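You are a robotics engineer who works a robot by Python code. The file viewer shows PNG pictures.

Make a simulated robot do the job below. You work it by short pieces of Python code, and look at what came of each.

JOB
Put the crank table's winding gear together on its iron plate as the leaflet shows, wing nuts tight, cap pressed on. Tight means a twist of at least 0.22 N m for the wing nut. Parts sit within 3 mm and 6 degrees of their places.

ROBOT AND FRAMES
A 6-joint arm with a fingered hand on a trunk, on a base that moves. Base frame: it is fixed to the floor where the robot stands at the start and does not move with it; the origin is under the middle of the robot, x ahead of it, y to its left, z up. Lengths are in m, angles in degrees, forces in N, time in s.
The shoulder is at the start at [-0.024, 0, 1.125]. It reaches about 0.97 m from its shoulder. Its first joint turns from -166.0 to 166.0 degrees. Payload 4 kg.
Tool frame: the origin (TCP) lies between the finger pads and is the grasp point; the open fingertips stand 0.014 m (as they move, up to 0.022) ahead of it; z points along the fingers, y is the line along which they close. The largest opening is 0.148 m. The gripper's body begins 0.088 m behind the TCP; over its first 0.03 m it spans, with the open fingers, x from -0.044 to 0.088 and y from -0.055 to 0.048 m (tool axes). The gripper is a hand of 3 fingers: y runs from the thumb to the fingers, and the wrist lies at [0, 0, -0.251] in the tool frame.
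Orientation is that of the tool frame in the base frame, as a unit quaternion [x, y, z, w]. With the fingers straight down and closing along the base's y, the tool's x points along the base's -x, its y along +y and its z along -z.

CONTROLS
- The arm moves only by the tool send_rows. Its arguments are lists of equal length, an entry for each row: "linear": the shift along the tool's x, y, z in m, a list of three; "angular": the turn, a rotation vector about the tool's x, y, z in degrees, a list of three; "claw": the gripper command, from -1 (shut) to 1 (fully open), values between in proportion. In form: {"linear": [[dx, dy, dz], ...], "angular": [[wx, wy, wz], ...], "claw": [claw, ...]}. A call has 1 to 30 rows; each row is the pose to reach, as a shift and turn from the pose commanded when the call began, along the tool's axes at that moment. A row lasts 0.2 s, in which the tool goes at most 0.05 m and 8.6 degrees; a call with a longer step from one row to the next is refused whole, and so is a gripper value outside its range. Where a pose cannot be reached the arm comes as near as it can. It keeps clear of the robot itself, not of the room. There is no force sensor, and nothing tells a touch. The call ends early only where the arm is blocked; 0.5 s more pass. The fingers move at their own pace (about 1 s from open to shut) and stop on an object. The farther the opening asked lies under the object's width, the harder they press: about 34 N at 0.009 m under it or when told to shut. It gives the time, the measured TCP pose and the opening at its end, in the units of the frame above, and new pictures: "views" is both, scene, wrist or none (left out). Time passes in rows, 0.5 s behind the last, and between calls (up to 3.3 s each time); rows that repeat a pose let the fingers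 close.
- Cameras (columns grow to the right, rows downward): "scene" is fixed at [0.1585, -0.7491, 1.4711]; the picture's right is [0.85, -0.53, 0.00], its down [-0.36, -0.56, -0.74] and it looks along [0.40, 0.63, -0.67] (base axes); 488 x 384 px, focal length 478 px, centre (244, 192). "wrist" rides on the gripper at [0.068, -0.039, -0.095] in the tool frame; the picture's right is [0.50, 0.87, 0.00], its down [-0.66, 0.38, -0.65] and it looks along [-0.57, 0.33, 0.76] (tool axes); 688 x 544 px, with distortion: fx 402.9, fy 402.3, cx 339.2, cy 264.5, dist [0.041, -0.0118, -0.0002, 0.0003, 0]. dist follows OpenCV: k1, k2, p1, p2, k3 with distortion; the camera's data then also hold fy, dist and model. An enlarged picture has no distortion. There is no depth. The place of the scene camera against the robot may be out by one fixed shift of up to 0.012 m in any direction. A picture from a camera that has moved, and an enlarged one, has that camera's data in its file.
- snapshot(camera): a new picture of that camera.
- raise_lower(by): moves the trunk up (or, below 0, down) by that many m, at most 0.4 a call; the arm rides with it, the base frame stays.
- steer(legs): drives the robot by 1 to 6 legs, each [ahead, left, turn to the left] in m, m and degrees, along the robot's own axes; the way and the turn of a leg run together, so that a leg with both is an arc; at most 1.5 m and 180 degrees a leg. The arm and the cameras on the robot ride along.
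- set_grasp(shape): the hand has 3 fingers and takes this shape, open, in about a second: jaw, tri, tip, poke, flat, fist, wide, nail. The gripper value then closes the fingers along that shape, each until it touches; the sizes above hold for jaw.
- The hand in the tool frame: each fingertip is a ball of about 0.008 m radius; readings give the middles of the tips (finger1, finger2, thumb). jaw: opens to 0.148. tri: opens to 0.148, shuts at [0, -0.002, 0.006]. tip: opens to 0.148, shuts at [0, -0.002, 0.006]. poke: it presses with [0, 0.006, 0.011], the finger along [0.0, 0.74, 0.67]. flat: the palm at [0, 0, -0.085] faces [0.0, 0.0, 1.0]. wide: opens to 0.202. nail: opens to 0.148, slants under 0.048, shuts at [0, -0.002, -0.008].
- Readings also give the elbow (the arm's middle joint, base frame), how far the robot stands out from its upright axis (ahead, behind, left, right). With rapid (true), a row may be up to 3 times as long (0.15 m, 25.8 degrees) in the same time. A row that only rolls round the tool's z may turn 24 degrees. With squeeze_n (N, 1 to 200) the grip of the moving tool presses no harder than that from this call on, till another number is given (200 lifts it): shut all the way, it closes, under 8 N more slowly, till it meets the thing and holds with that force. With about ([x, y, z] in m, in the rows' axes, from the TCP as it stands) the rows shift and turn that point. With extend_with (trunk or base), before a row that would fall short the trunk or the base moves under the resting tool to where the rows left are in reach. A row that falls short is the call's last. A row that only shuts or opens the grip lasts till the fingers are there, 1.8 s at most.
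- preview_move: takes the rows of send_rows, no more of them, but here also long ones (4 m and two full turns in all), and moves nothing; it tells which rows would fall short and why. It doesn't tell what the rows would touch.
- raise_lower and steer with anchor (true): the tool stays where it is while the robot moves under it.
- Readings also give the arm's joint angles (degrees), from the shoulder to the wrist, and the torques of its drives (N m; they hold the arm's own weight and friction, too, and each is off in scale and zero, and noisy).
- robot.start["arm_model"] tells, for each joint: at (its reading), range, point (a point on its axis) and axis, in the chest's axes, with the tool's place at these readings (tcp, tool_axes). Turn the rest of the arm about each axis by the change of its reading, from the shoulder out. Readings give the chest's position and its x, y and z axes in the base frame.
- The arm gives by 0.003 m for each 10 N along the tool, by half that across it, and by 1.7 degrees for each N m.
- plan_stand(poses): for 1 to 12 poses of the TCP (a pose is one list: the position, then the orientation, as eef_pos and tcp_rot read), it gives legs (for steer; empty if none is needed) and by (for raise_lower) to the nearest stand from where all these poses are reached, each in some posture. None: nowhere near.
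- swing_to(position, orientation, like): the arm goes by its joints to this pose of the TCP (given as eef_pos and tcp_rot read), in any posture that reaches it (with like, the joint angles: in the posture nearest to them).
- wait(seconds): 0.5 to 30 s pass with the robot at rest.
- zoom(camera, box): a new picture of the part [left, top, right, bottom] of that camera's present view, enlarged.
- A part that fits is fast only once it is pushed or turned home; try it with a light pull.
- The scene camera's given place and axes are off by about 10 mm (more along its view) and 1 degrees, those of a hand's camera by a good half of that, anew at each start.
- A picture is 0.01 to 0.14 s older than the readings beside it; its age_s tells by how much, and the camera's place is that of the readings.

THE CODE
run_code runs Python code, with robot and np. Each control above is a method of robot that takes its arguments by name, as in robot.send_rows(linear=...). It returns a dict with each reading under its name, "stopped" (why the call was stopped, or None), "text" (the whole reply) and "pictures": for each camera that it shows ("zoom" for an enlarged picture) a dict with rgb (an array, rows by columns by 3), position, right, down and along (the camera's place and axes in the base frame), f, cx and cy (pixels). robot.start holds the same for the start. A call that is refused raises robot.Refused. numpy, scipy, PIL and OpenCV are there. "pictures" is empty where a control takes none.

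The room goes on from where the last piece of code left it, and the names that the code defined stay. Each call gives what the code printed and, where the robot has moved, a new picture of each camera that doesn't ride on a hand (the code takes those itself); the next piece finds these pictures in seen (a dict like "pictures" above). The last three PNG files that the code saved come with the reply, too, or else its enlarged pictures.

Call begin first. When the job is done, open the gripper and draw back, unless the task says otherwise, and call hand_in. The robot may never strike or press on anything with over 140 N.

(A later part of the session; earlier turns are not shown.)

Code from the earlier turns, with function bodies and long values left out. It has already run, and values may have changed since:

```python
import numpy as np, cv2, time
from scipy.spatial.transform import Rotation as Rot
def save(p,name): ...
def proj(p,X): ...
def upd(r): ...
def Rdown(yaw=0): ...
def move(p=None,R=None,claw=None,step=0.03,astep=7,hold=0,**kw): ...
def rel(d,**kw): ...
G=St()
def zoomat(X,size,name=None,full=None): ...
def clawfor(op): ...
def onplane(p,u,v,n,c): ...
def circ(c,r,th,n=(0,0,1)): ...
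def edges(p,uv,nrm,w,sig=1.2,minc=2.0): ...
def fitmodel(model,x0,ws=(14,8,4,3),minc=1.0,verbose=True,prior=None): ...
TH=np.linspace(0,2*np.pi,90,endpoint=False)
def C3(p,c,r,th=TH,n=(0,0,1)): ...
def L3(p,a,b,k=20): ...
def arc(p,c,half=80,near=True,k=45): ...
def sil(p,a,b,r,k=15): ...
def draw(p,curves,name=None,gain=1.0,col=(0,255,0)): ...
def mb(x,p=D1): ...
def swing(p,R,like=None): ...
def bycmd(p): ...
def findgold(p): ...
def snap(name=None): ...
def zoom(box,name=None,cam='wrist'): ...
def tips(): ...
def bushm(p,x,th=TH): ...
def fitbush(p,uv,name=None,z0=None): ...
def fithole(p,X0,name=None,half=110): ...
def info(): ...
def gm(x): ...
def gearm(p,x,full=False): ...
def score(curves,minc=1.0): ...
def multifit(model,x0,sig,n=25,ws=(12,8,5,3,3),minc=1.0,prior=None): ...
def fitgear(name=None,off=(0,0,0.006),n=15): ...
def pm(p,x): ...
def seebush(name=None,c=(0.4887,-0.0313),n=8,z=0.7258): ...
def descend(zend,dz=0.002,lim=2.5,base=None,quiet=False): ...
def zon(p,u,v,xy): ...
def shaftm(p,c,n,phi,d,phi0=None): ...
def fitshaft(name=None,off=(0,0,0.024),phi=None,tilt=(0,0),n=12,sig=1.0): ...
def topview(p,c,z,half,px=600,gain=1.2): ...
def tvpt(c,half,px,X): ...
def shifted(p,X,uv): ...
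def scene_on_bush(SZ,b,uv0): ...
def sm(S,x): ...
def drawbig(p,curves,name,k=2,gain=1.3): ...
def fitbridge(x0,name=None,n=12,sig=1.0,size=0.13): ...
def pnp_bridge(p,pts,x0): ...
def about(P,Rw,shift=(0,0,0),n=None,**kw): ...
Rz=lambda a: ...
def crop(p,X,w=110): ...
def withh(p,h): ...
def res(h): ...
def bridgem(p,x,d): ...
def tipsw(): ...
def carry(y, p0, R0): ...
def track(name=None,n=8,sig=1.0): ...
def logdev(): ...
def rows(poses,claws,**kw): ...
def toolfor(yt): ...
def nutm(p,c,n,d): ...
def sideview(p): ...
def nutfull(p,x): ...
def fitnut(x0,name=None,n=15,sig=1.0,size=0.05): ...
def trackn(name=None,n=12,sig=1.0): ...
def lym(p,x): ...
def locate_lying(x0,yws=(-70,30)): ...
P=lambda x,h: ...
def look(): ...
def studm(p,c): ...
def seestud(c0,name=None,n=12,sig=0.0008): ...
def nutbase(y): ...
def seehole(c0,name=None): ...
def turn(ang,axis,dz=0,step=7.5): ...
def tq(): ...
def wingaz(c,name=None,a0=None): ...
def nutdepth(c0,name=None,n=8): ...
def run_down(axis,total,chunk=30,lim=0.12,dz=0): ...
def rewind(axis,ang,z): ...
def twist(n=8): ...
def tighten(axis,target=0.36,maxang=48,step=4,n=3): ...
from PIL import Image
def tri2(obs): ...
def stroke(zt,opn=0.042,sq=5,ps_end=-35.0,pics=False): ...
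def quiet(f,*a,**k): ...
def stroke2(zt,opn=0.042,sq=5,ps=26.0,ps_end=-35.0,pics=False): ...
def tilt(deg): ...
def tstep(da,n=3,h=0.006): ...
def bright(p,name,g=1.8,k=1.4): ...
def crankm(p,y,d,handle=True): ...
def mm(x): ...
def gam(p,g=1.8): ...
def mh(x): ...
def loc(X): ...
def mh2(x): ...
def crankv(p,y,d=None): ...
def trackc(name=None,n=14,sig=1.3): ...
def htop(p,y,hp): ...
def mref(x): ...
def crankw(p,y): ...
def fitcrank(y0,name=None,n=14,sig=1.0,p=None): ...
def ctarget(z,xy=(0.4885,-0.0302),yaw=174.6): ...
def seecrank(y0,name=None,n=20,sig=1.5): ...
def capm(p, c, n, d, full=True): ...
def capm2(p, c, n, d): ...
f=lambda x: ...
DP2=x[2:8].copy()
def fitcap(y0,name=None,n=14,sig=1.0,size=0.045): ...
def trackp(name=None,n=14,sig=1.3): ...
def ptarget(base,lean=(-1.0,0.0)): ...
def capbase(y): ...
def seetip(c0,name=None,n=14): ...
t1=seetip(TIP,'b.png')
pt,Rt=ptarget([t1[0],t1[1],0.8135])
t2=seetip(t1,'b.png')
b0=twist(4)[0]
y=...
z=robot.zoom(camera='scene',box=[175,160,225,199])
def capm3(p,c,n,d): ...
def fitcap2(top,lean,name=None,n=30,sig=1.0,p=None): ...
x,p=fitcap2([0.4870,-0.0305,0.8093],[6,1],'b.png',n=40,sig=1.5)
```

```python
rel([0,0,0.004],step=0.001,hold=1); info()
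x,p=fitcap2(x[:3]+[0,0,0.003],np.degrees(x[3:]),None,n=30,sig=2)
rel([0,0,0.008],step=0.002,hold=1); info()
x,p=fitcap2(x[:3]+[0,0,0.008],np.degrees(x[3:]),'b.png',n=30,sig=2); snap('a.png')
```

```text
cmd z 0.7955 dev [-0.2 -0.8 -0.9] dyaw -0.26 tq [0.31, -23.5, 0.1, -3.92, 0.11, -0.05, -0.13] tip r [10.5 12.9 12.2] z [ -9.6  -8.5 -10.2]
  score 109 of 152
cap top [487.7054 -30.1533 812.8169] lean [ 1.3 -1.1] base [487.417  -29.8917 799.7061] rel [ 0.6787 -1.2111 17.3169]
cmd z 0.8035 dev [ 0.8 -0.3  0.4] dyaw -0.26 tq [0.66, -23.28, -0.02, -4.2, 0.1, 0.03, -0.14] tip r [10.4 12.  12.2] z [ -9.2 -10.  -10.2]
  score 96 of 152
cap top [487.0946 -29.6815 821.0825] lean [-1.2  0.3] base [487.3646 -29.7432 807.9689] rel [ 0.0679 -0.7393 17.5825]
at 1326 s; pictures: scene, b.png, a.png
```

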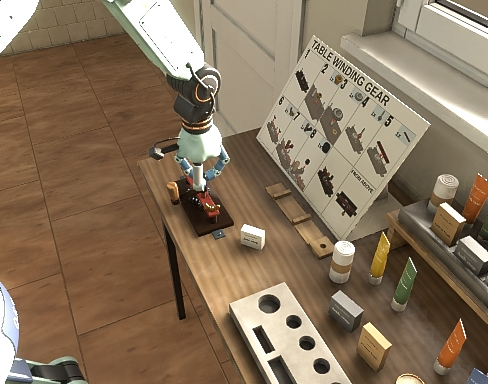

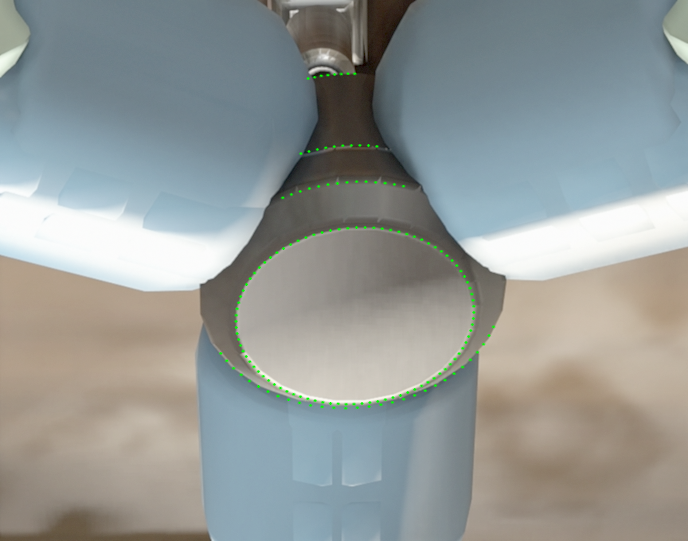

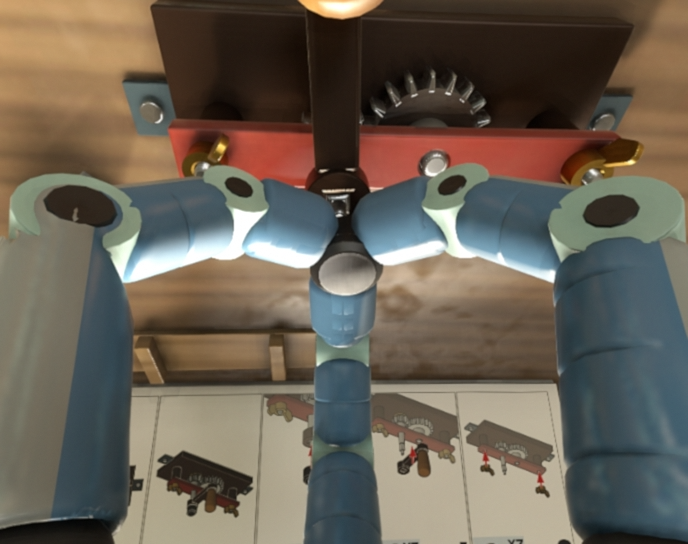

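```python
p0=G.cp.copy(); R0=G.cR
move([G.cp[0],G.cp[1],0.825],step=0.008); move([0.585,0.012,0.825],step=0.015); move([0.585,0.012,0.72],step=0.015,hold=1); info()
x,p=fitcap2(x[:3]+G.cp-p0,np.degrees(x[3:]),None,n=30,sig=2)
b0=twist(3)[0]; descend(0.7085,dz=0.0015,lim=1.3,base=b0[1])
x,p=fitcap2([x[0],x[1],G.cp[2]+0.0176],np.degrees(x[3:]),'b.png',n=30,sig=2); snap('a.png')
```

```text
cmd z 0.7200 dev [ 0.3  0.8 -0.8] dyaw -0.15 tq [0.13, -28.26, -0.06, -4.69, 0.03, -0.1, -0.1] tip r [11.6 12.7 11.9] z [-10.2 -10.1  -9.6]
  score 114 of 152
cap top [585.3086  10.8634 737.2637] lean [-1.4 -2.9] base [585.6212  11.5234 724.1675] rel [ 0.3086 -1.1366 17.2637]
cmd z 0.7185 dev [0.9 2.1 0.2] dyaw -0.15 tq [0.22, -27.98, 0.04, -4.85, 0.13, -0.01, -0.11] tip r [11.7 12.7 11.9] z [ -8.9 -10.1  -9.6]
cmd z 0.7170 dev [-0.2  0.9  0.9] dyaw -0.15 tq [0.72, -27.69, 0.01, -5.31, 0.1, 0.03, -0.16] tip r [11.7 12.7 11.9] z [ -8.9 -10.1  -9.6]
cmd z 0.7155 dev [-0.2 -0.2 -0.4] dyaw -0.15 tq [0.29, -27.89, 0.0, -5.07, 0.13, -0.08, -0.15] tip r [11.7 12.7 11.9] z [ -8.9 -10.1  -9.6]
cmd z 0.7140 dev [1.  1.3 1.2] dyaw -0.15 tq [0.29, -27.85, 0.11, -4.84, 0.12, -0.05, -0.12] tip r [11.7 12.7 11.9] z [ -8.9 -10.1  -9.6]
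cmd z 0.7125 dev [ 1.1  0.3 -0. ] dyaw -0.15 tq [0.18, -28.37, 0.07, -4.85, 0.11, -0.08, -0.12] tip r [11.7 12.7 11.9] z [ -8.9 -10.1  -9.6]
cmd z 0.7110 dev [ 0.3 -0.2 -1.2] dyaw -0.15 tq [0.25, -28.03, 0.11, -5.07, 0.14, -0.1, -0.11] tip r [11.7 12.7 12.4] z [ -8.9 -10.1 -10.5]
cmd z 0.7095 dev [ 0.8  0.1 -0. ] dyaw -0.15 tq [0.16, -28.24, 0.13, -5.0, 0.12, -0.1, -0.11] tip r [11.7 12.7 12.4] z [ -8.9 -10.1 -10.5]
cmd z 0.7085 dev [0.9 0.  0.5] dyaw -0.15 tq [0.2, -27.57, 0.14, -4.52, 0.08, -0.14, -0.06] tip r [11.7 12.7 12.4] z [ -8.9 -10.1 -10.5]
  score 108 of 152
cap top [585.5066  11.3526 725.3959] lean [-1.4 -0. ] base [585.8241  11.356  712.2832] rel [ 0.5066 -0.6474 16.8959]
at 1338 s; pictures: scene, b.png, a.png
```

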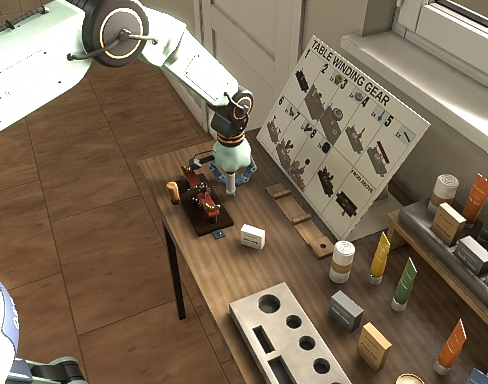

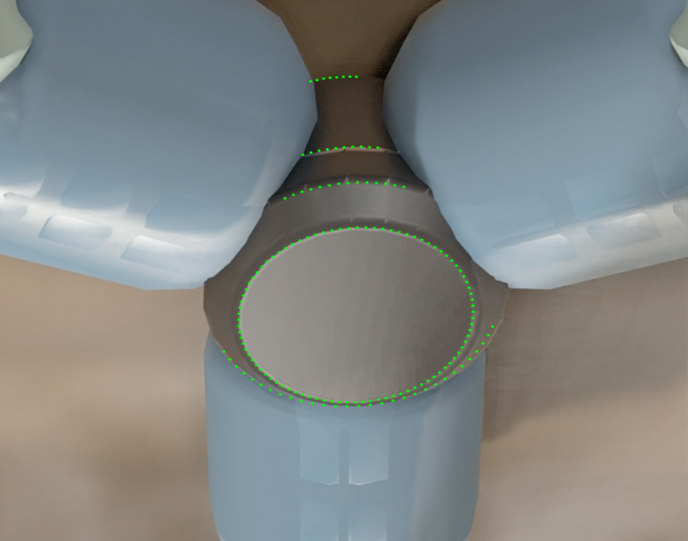

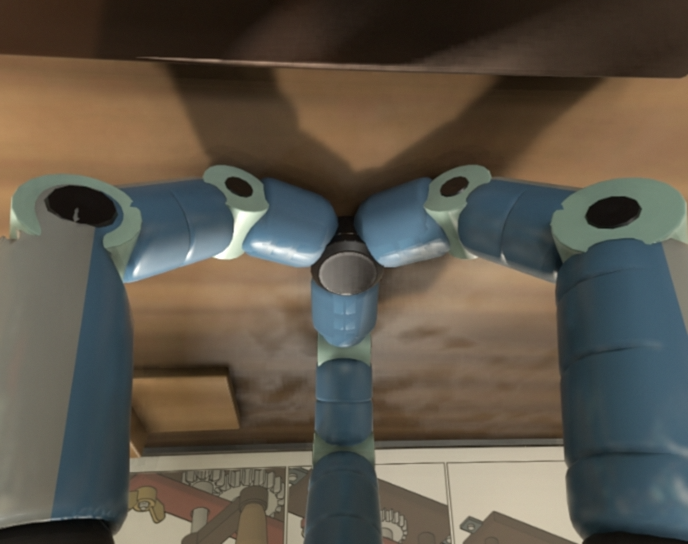

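```python
move(claw=clawfor(0.034),hold=8); info()
y,p=fitcap(np.r_[x[:2],0.7228,0,0,0],sig=2)
move([G.cp[0],G.cp[1],0.73],step=0.005); move([G.cp[0],G.cp[1],0.79],Rdown(-34),step=0.02)
upd(robot.set_grasp(shape='jaw')); G.claw=1
move(claw=clawfor(0.034),hold=6,squeeze_n=200); info()
move([y[0],y[1],0.745],step=0.012,hold=1); y,p=fitcap(y,sig=2)
move([y[0],y[1],0.729],step=0.004,hold=1); info(); b0=twist(3)[0]
descend(0.7245,dz=0.001,lim=1.0,base=b0[1]); y,p=fitcap(y,'b.png'); snap('a.png')
```

```text
cmd z 0.7085 dev [-0.3 -0.9  2.9] dyaw -0.14 tq [-0.74, -23.52, -0.03, -4.44, 0.49, -0.66, -0.15] tip r [25.1 24.4 25.2] z [-8.1 -8.3 -7.2]
  score 109 of 159
cap [586.8479  14.7177 719.8902] lean x,y [-0.27  0.65] rel [ 1.8479  2.7177 11.3902]
cmd z 0.7900 dev [-0.1  1.1 -0.3] dyaw -0.08 tq [0.44, -27.65, 0.06, -5.48, 0.04, -0.02, -0.12] tip r [24.9 25.6 25.1] z [6.5 6.  6.3]
  score 122 of 159
cap [585.9959  13.3757 723.7829] lean x,y [0.63 0.17] rel [ -0.852   -1.342  -21.2171]
cmd z 0.7290 dev [-0.2  0.7 -0.3] dyaw -0.08 tq [-0.11, -28.16, 0.15, -5.21, 0.03, 0.01, -0.09] tip r [24.9 25.6 25.1] z [6.5 6.  6.3]
cmd z 0.7280 dev [-0.4  1.   0.4] dyaw -0.08 tq [0.09, -27.93, 0.24, -5.23, 0.05, -0.03, -0.11] tip r [24.9 25.6 25.1] z [6.5 6.  6.3]
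cmd z 0.7270 dev [-0.3  1.1  0.1] dyaw -0.08 tq [0.11, -28.23, 0.08, -5.14, 0.08, -0.04, -0.13] tip r [24.9 25.6 25.1] z [6.5 6.  6.3]
cmd z 0.7260 dev [-1.3 -0.5 -1.5] dyaw -0.08 tq [0.25, -28.36, 0.12, -5.25, 0.11, 0.0, -0.14] tip r [24.9 25.6 25.1] z [6.5 6.  6.3]
cmd z 0.7250 dev [-1.2 -0.4 -0.9] dyaw -0.08 tq [0.33, -28.06, 0.05, -4.53, 0.13, -0.03, -0.17] tip r [24.9 25.6 25.1] z [6.5 6.  6.3]
cmd z 0.7245 dev [-1.2 -0.4 -0.4] dyaw -0.08 tq [0.27, -27.6, 0.01, -4.62, 0.09, 0.0, -0.15] tip r [24.9 25.6 25.1] z [6.5 6.  6.3]
  score 129 of 159
cap [585.867   13.6211 722.7983] lean x,y [0.39 0.3 ] rel [-0.1289  0.2454 -1.7017]
at 1354 s; pictures: scene, b.png, a.png
```

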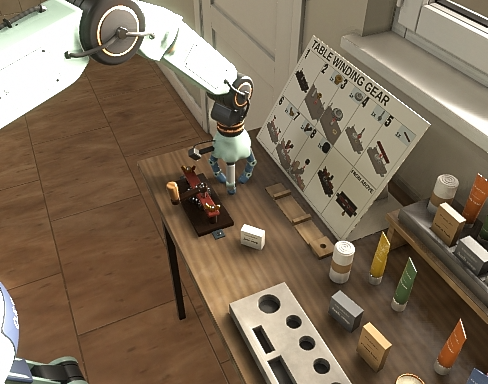

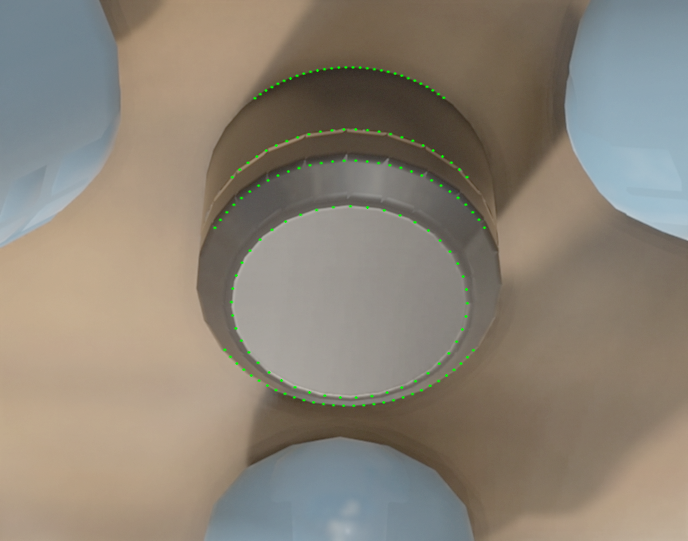

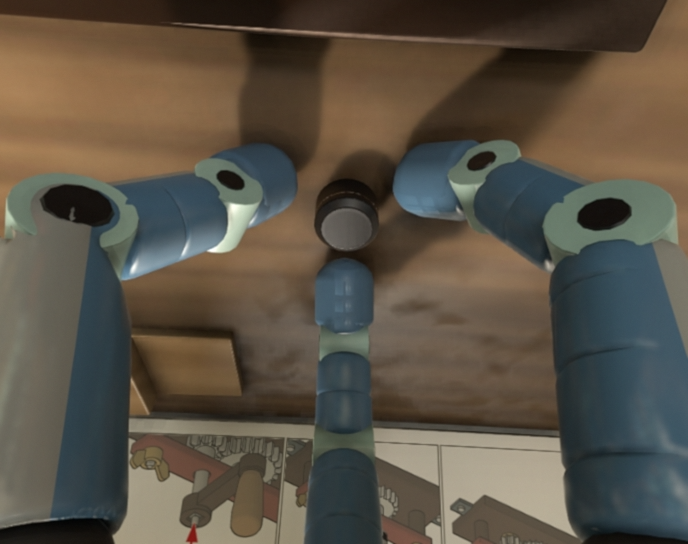

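```python
move(claw=-1,squeeze_n=5,hold=6); info(); y,p=fitcap(y,sig=1.5); G.hold=(y,G.cp.copy(),G.cR)
rel([0,0,0.004],step=0.002,hold=1); info(); y=trackp('b.png')
upd(robot.wait(seconds=3)); info(); y=trackp(); snap('a.png')
```

```text
cmd z 0.7245 dev [ 0.1 -0.6  0.5] dyaw -0.08 tq [0.01, -27.71, 0.06, -5.12, 0.05, -0.04, -0.13] tip r [15.8 15.6 16.5] z [5.8 5.7 6.4]
  score 116 of 159
cap [585.631   13.0418 723.2788] lean x,y [ 0.32 -0.93] rel [-0.3649 -0.3339 -1.2212]
cmd z 0.7285 dev [-0.4 -0.1  0.6] dyaw -0.08 tq [0.55, -27.68, 0.04, -5.43, 0.13, 0.1, -0.19] tip r [16.4 15.6 16.5] z [6.  5.7 6.4]
  score 116 of 159
cap [585.5595  13.191  727.2677] lean x,y [ 0.25 -0.7 ] rel [-0.4364 -0.1847 -1.2323]
cmd z 0.7285 dev [-0.4 -0.2  0.5] dyaw -0.08 tq [0.07, -28.07, -0.02, -5.25, 0.11, 0.04, -0.14] tip r [16.4 15.6 16.5] z [6.  5.7 6.4]
  score 113 of 159
cap [585.5735  13.1942 727.2609] lean x,y [ 0.25 -0.64] rel [-0.4224 -0.1815 -1.2391]
at 1360 s; pictures: scene, b.png, a.png
```

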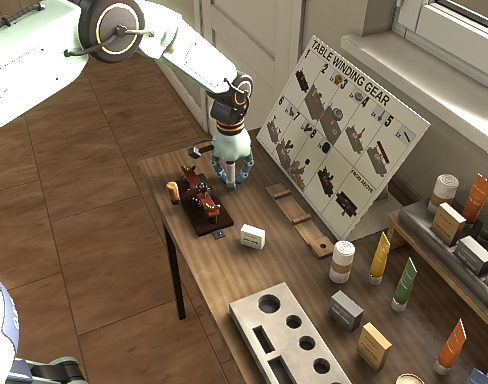

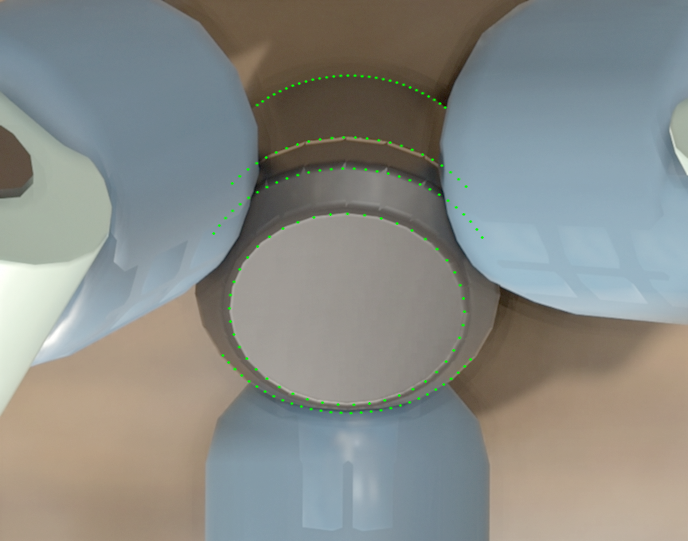

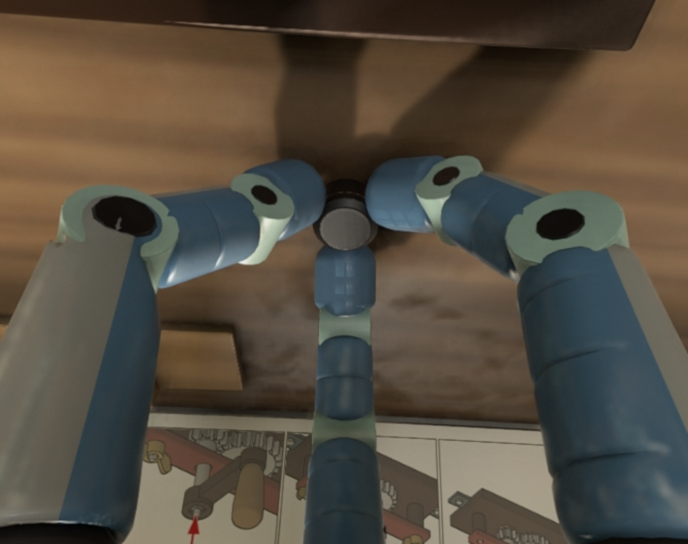

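```python
move([G.cp[0],G.cp[1],0.87],step=0.02); move([0.49,-0.03,0.87],Rdown(-94),step=0.015,astep=5,hold=1); y=trackp()
pt,Rt=ptarget([0.4860,-0.0303,0.815]); move(pt,Rt,step=0.008,hold=2); info(); y=trackp('c.png')
t1=seetip(np.array([0.486,-0.0303,0.7969]),'b.png'); d=(capbase(y)-t1)*1000; print('base-tip',d,'lateral az26',d[0]*0.899+d[1]*0.438)
def scz(name='a.png',box=[183,166,217,193]):
    z=robot.zoom(camera='scene',box=box)['pictures']['zoom']; Image.fromarray(np.clip(255*(z['rgb']/255.)**(1/1.5),0,255).astype(np.uint8)).resize((976,768),Image.LANCZOS).save(name); return z
zs=scz()
```

```text
score 73 of 159
cap [489.7768 -29.6499 869.0931] lean x,y [-1.32 -0.81] rel [-0.2232  0.3501 -0.9069]
cmd z 0.8290 dev [-0.6 -1.6  0.1] dyaw -0.12 tq [0.32, -23.81, 0.14, -4.1, -0.01, -0.04, -0.08] tip r [16.1 15.6 15.9] z [6.4 5.7 4.5]
  score 74 of 159
cap [485.8007 -30.4064 827.9339] lean x,y [-1.35 -0.36] rel [-0.1988  0.2309 -1.0912]
  score 29 of 90
tip [485.5464 -29.6403]
base-tip [ 0.5632 -0.6834 17.9213] lateral az26 0.2069562470045388
at 1367 s; pictures: scene, c.png, b.png, a.png
```

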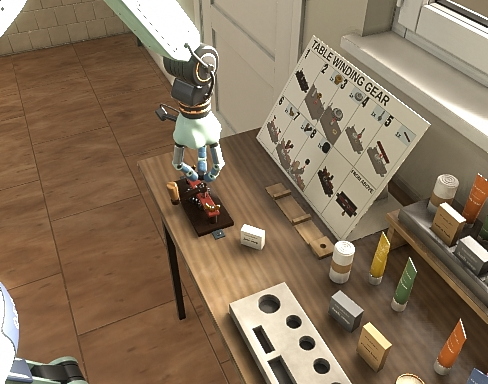

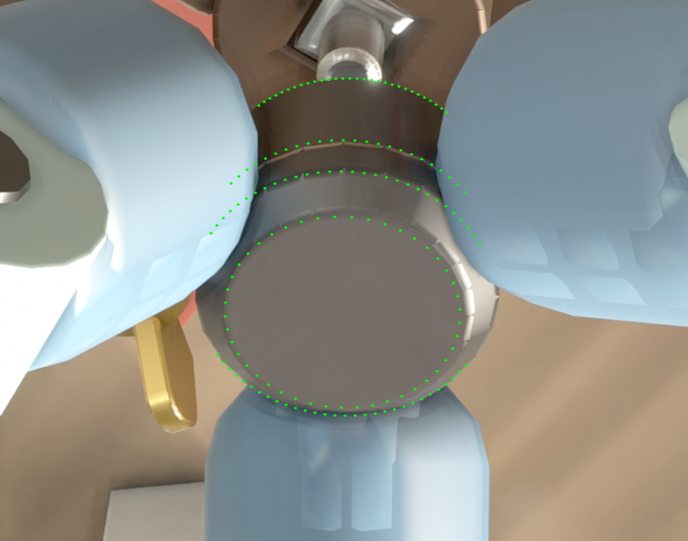

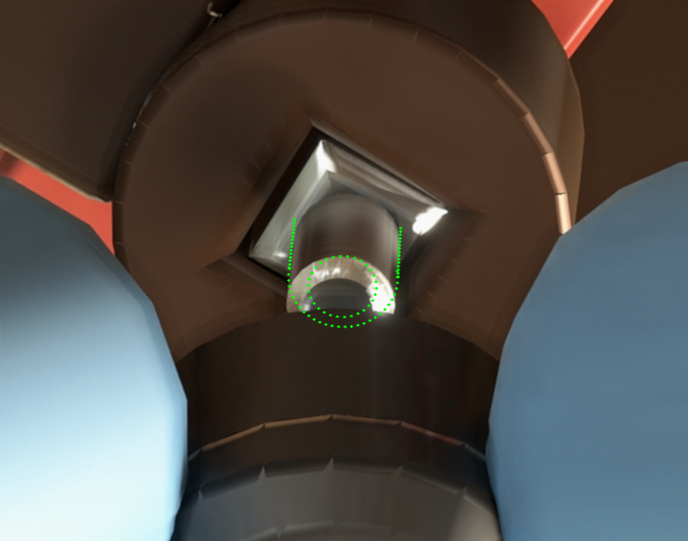

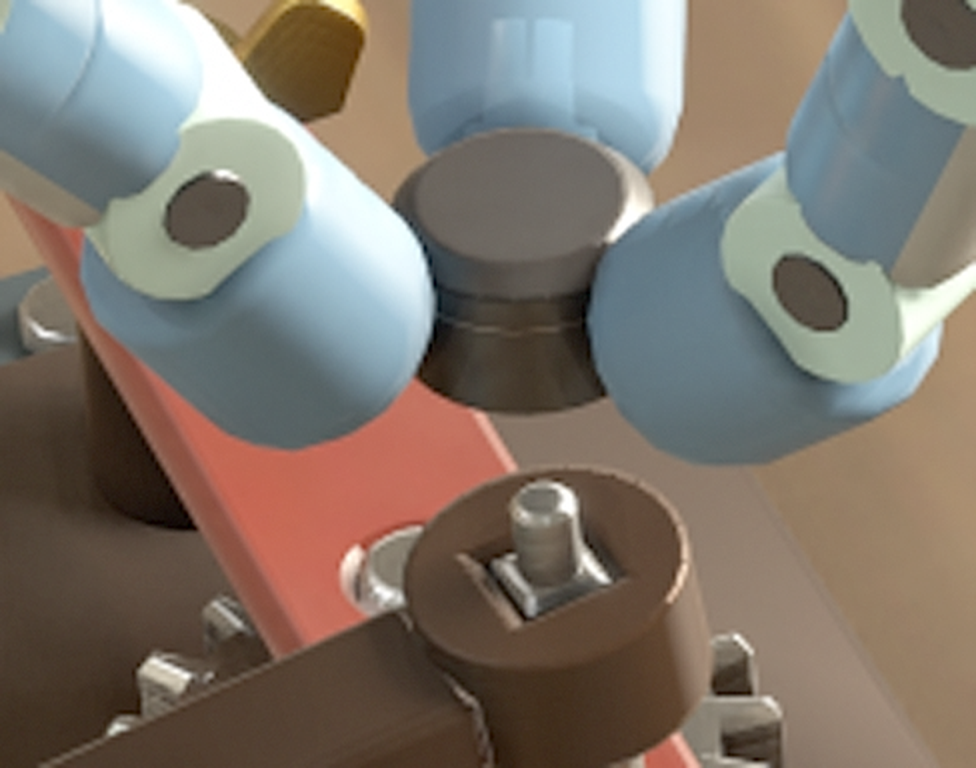

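```python
def scoff(z,tip_px,top_px,ztop):
    T=np.array([0.4858,-0.0300,0.7969]); o=np.array(tip_px)/2-proj(z,T)
    pred=(proj(z,np.r_[T[:2],ztop])+o)*2; J=np.array([(proj(z,np.r_[T[:2],ztop]+d)-proj(z,np.r_[T[:2],ztop]))*2 for d in np.eye(3)*0.001]).T
    print('pred top px',pred,'seen',top_px,'J',J.round(1).tolist(),'xy off mm',np.linalg.solve(J[:,:2],np.array(top_px)-pred))
scoff(zs,(544,497),(522,197),y[2])
rel([-0.0002,0.0003,-0.006],step=0.003,hold=1); y=trackp(); zs=scz()
```

```text
pred top px [515.4195 180.9036] seen (522, 197) J [[11.9, -6.3, -0.9], [-4.5, -7.2, -10.4]] xy off mm [-0.4655 -1.9358]
  score 74 of 159
cap [485.9361 -30.0009 821.9043] lean x,y [0.82 0.5 ] rel [ 0.1367  0.3363 -1.1208]
at 1368 s; pictures: scene, a.png
```

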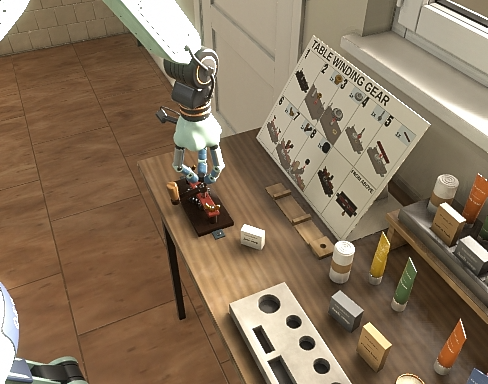

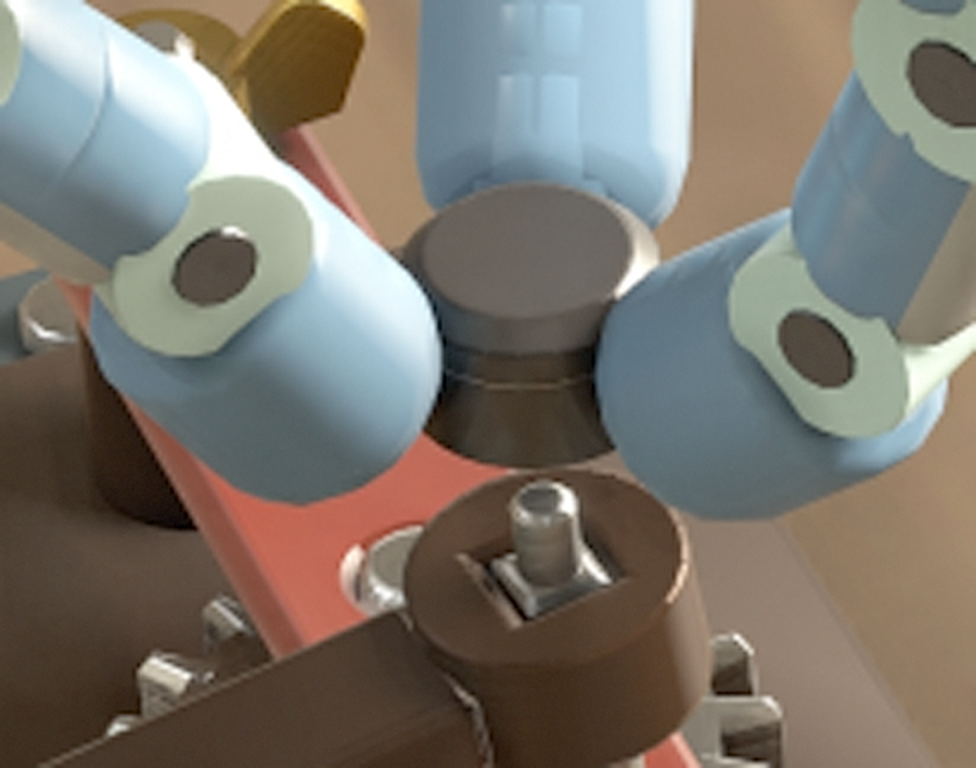

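```python
move([G.cp[0]-0.0005,G.cp[1]+0.0004,0.8140],step=0.003,hold=2); info(); y=trackp('b.png'); zs=scz()
```

```text
cmd z 0.8140 dev [-0.3  0.9  0.3] dyaw -0.04 tq [0.35, -24.1, -0.13, -3.9, 0.09, -0.05, -0.12] tip r [16.1 15.6 15.9] z [6.4 5.7 4.5]
  score 79 of 159
cap [485.1254 -29.5978 812.9967] lean x,y [-1.   -0.01] rel [-0.174   0.3394 -1.0033]
at 1369 s; pictures: scene, b.png, a.png
```

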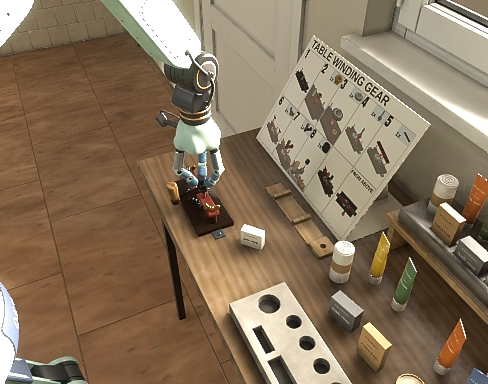

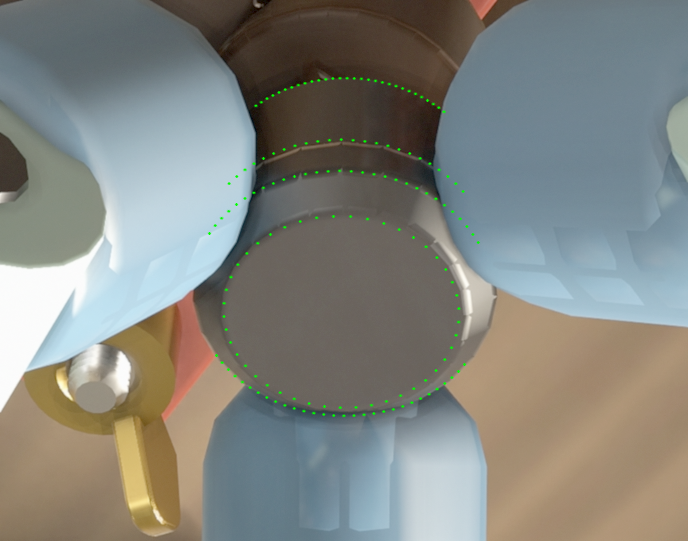

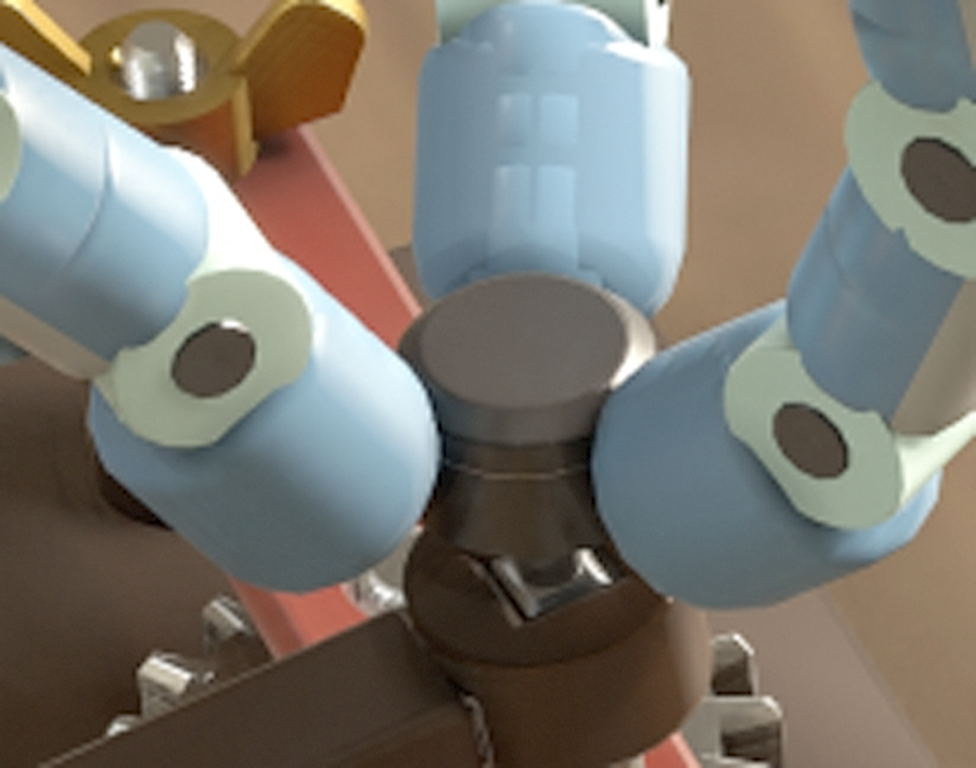

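```python
b0=twist(5)[0]; print(b0)
def pstep(dz,name=None):
    rel([0,0,-dz],hold=1); m=twist(2)[0]-b0; t=np.array(G.last['fingertips'])*1000
    print('z %.4f dq2 %.2f dq4 %.2f'%(G.cp[2],m[1],m[3]),'r',np.hypot(t[:,0],t[:,1]).round(1),'tz',t[:,2])
    y=trackp(name); nn=Rot.from_euler('ZYX',y[3:]).apply([0,0,1]); return y,np.degrees(nn[:2]),m
for i in range(6):
    y,ln,m=pstep(0.001,'b.png')
    if np.hypot(*ln)>3.5 or (y[2]-G.cp[2])>0.0002 or m[1]>2: break
zs=scz()
```

```text
[  0.42  -23.592  -0.024  -4.132   0.08    0.014  -0.126]
z 0.8130 dq2 -0.29 dq4 0.13 r [16.1 14.6 15.9] tz [6.4 6.5 5.5]
  score 84 of 159
cap [485.4827 -29.1199 811.9946] lean x,y [2.09 2.59] rel [ 0.1833  0.8174 -1.0054]
z 0.8120 dq2 -0.03 dq4 -0.03 r [16.3 16.1 15.9] tz [6.1 5.8 5.5]
  score 78 of 159
cap [484.9025 -29.7545 811.1082] lean x,y [-0.87  0.83] rel [-0.3969  0.1827 -0.8918]
z 0.8110 dq2 -0.21 dq4 0.17 r [16.3 16.1 15.9] tz [6.1 5.8 5.5]
  score 75 of 159
cap [484.839  -29.7054 810.0586] lean x,y [-1.11  0.75] rel [-0.4604  0.2318 -0.9414]
z 0.8100 dq2 0.17 dq4 0.09 r [14.3 15.6 14.5] tz [5.1 5.2 4.5]
  score 74 of 159
cap [484.6711 -28.8675 811.1171] lean x,y [1.2  1.85] rel [-0.6284  1.0697  1.1171]
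at 1378 s; pictures: scene, b.png, a.png
```

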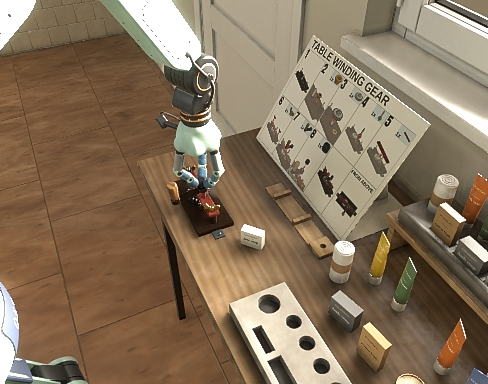

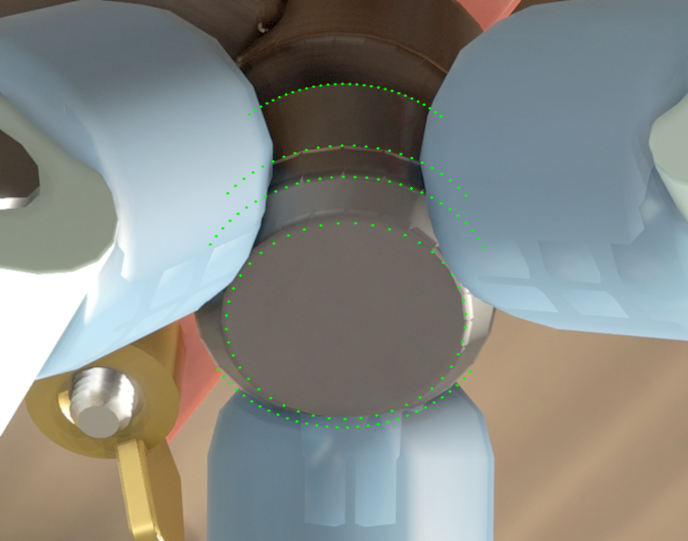

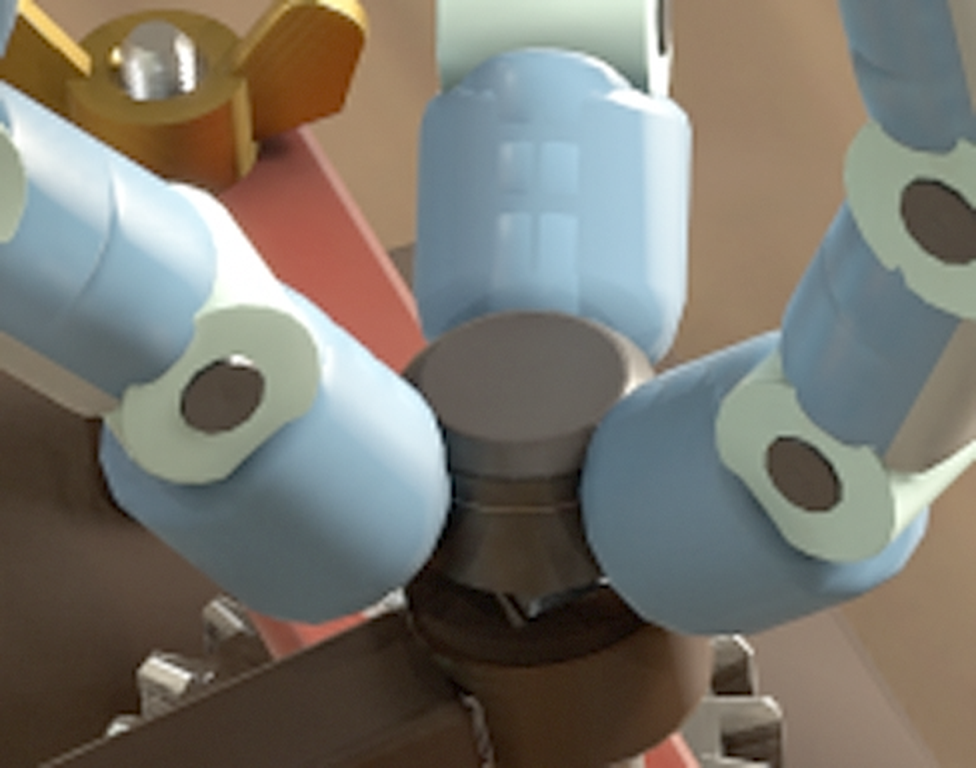

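```python
def sg(z): return cv2.resize(np.clip(255*(z['rgb']/255.)**(1/1.5),0,255).astype(np.uint8),(976,768),interpolation=cv2.INTER_CUBIC).astype(np.float32)
REF=sg(zs); TA=REF[400:525,462:575].copy(); TB=REF[303:400,440:610].copy()
def scap(name='a.png'):
    z=scz(name); I=sg(z); out=[]
    for T,(u,v) in ((TA,(462,400)),(TB,(440,303))):
        S_=cv2.matchTemplate(I[v-40:v+T.shape[0]+110,u-50:u+T.shape[1]+50],T,cv2.TM_CCOEFF_NORMED); _,mx,_,l=cv2.minMaxLoc(S_); out.append((l[0]-50,l[1]-40,round(mx,2)))
    print('   scene shift front',out[0],'top',out[1],'=> down %.1f mm'%(out[0][1]/10.3)); return out
def qstep(dz):
    if dz: rel([0,0,-dz],hold=1)
    m=twist(2)[0]-b0; t=np.array(G.last['fingertips'])*1000
    print('z %.4f dq1 %.2f dq2 %.2f dq4 %.2f'%(G.cp[2],m[0],m[1],m[3]),'r',np.hypot(t[:,0],t[:,1]).round(1),'tz',t[:,2]); return scap(),m
move(claw=-1,squeeze_n=12,hold=4); qstep(0)
for i in range(3):
    o,m=qstep(0.001)
    if abs(o[1][0]-o[0][0])>7 or abs(o[1][0])>20 or m[1]>4: break
save(gam(zoomat(G.cp-[0,0,0.006],0.045))['rgb'],'b.png')
```

```text
z 0.8100 dq1 -0.12 dq2 -0.10 dq4 0.02 r [11.7 12.8 12.7] tz [3.9 4.  4.4]
   scene shift front (-2, -35, 0.6) top (9, 4, 0.76) => down -3.4 mm
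z 0.8090 dq1 -0.24 dq2 0.93 dq4 1.04 r [12.2 11.7 12.7] tz [4.2 3.9 4.4]
   scene shift front (15, 110, 0.55) top (18, 13, 0.7) => down 10.7 mm
z 0.8080 dq1 0.15 dq2 2.15 dq4 2.00 r [12.2 12.4 12.7] tz [4.2 5.2 4.4]
   scene shift front (-1, 110, 0.51) top (13, 12, 0.7) => down 10.7 mm
at 1383 s; pictures: scene, a.png, b.png
```

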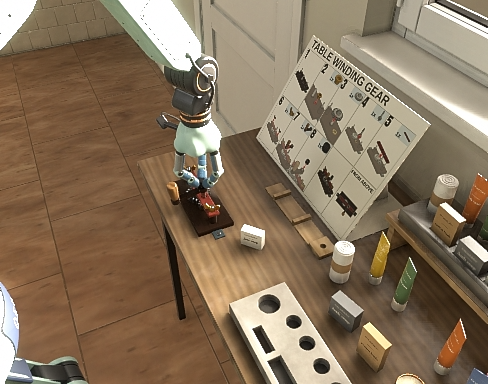

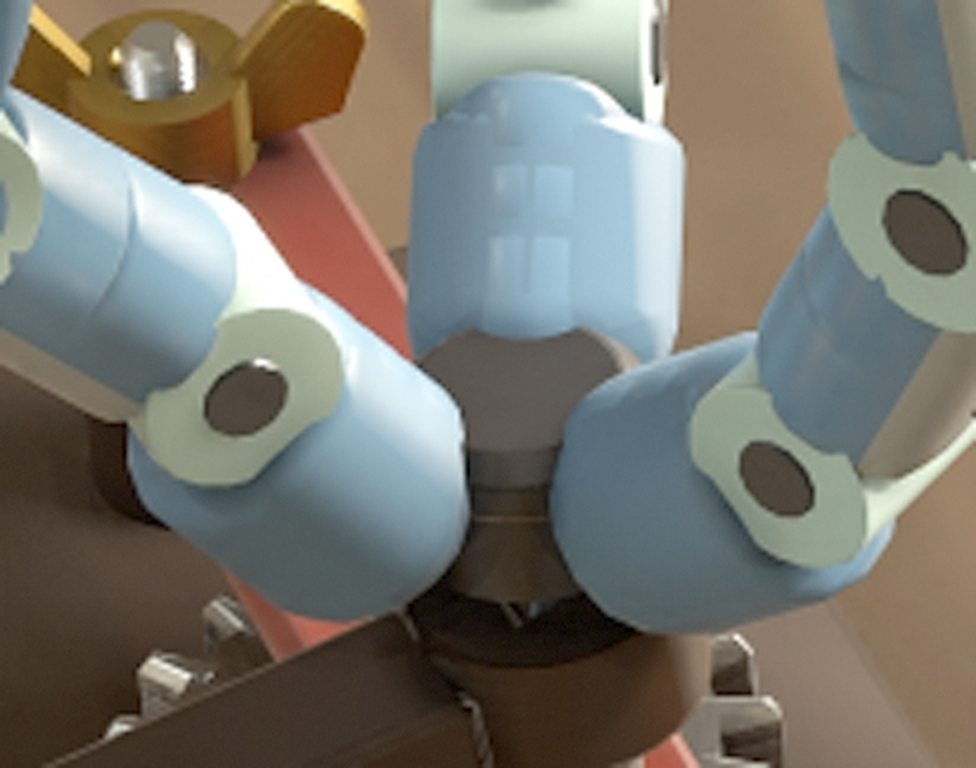

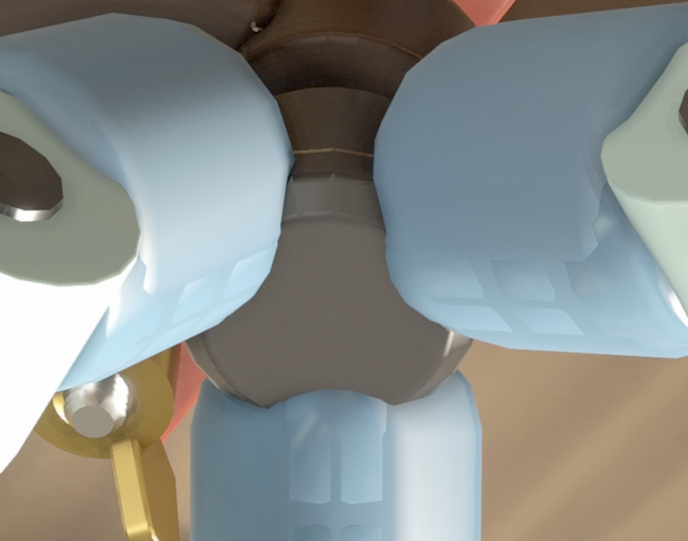

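```python
ims=[]
def qstep(dz):
    if dz: rel([0,0,-dz],hold=1)
    m=twist(2)[0]-b0; t=np.array(G.last['fingertips'])*1000
    print('z %.4f dq1 %.2f dq2 %.2f dq4 %.2f'%(G.cp[2],m[0],m[1],m[3]),'dev',((G.p-G.cp)*1000).round(1),'r',np.hypot(t[:,0],t[:,1]).round(1),'tz',t[:,2])
    ims.append(sg(scz(None or 'a.png'))[280:768,360:740].astype(np.uint8)); return m
for i in range(4):
    m=qstep(0.0013)
    if m[1]>8: break
Image.fromarray(np.hstack(ims)).save('a.png')
save(gam(zoomat(G.cp-[0,0,0.006],0.045))['rgb'],'b.png')
```

```text
z 0.8067 dq1 -0.24 dq2 0.53 dq4 1.17 dev [0.3 0.8 1.2] r [12.2 13.  12.7] tz [4.2 3.9 4.4]
z 0.8054 dq1 0.33 dq2 1.14 dq4 1.77 dev [ 0.4 -1.2  1.9] r [12.2 13.  12.7] tz [4.2 3.9 4.4]
z 0.8041 dq1 -0.33 dq2 2.45 dq4 2.15 dev [ 0.2 -0.6  1. ] r [12.2 13.  12.7] tz [4.2 3.9 4.4]
z 0.8028 dq1 -0.00 dq2 2.31 dq4 2.02 dev [1.  0.8 1.9] r [12.2 13.  12.7] tz [4.2 3.9 4.4]
at 1390 s; pictures: scene, a.png, b.png
```

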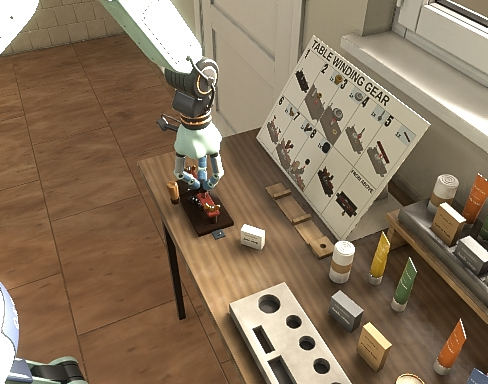

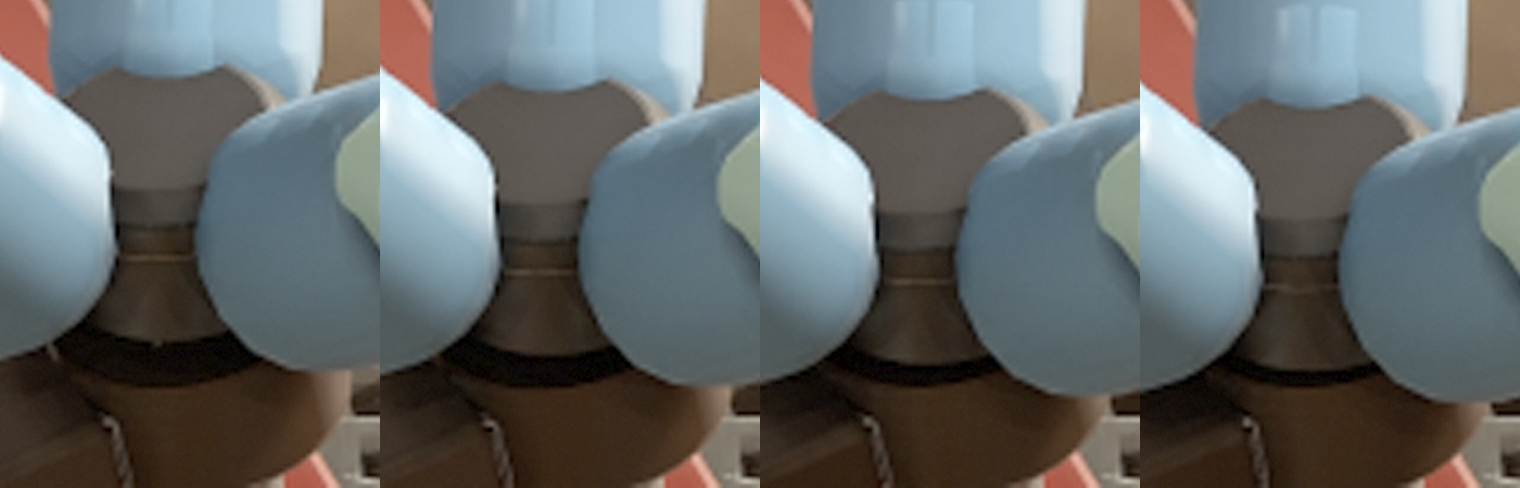

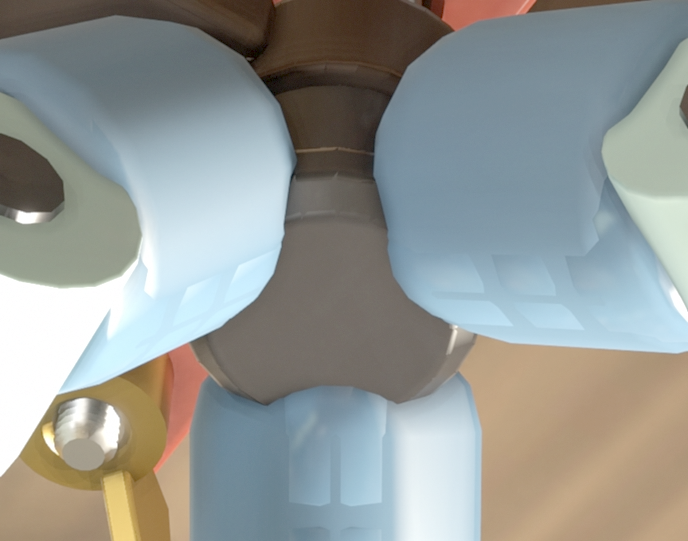

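```python
ims=[]
for i in range(6):
    m=qstep(0.0013)
    if m[1]>9: break
Image.fromarray(np.hstack(ims[-4:])).save('a.png')
save(gam(zoomat(G.cp-[0,0,0.006],0.045))['rgb'],'b.png')
z=robot.zoom(camera='scene',box=[160,155,240,218]); Image.fromarray(z['pictures']['zoom']['rgb']).resize((976,768),Image.LANCZOS).save('c.png')
```

```text
z 0.8015 dq1 -0.39 dq2 3.41 dq4 2.53 dev [0.9 1.  2.8] r [12.2 13.  12.7] tz [4.2 3.9 4.4]
z 0.8002 dq1 0.07 dq2 5.11 dq4 3.78 dev [ 0.8 -0.1  3.6] r [10.7 13.  10.8] tz [3.9 3.9 4. ]
z 0.7989 dq1 0.16 dq2 6.63 dq4 4.15 dev [ 1.6 -0.1  4.4] r [10.7 13.  10.8] tz [3.9 3.9 4. ]
z 0.7976 dq1 0.05 dq2 9.12 dq4 5.00 dev [ 1.  -0.9  3.8] r [10.7 13.  10.8] tz [3.9 3.9 4. ]
at 1396 s; pictures: scene, a.png, b.png, c.png
```

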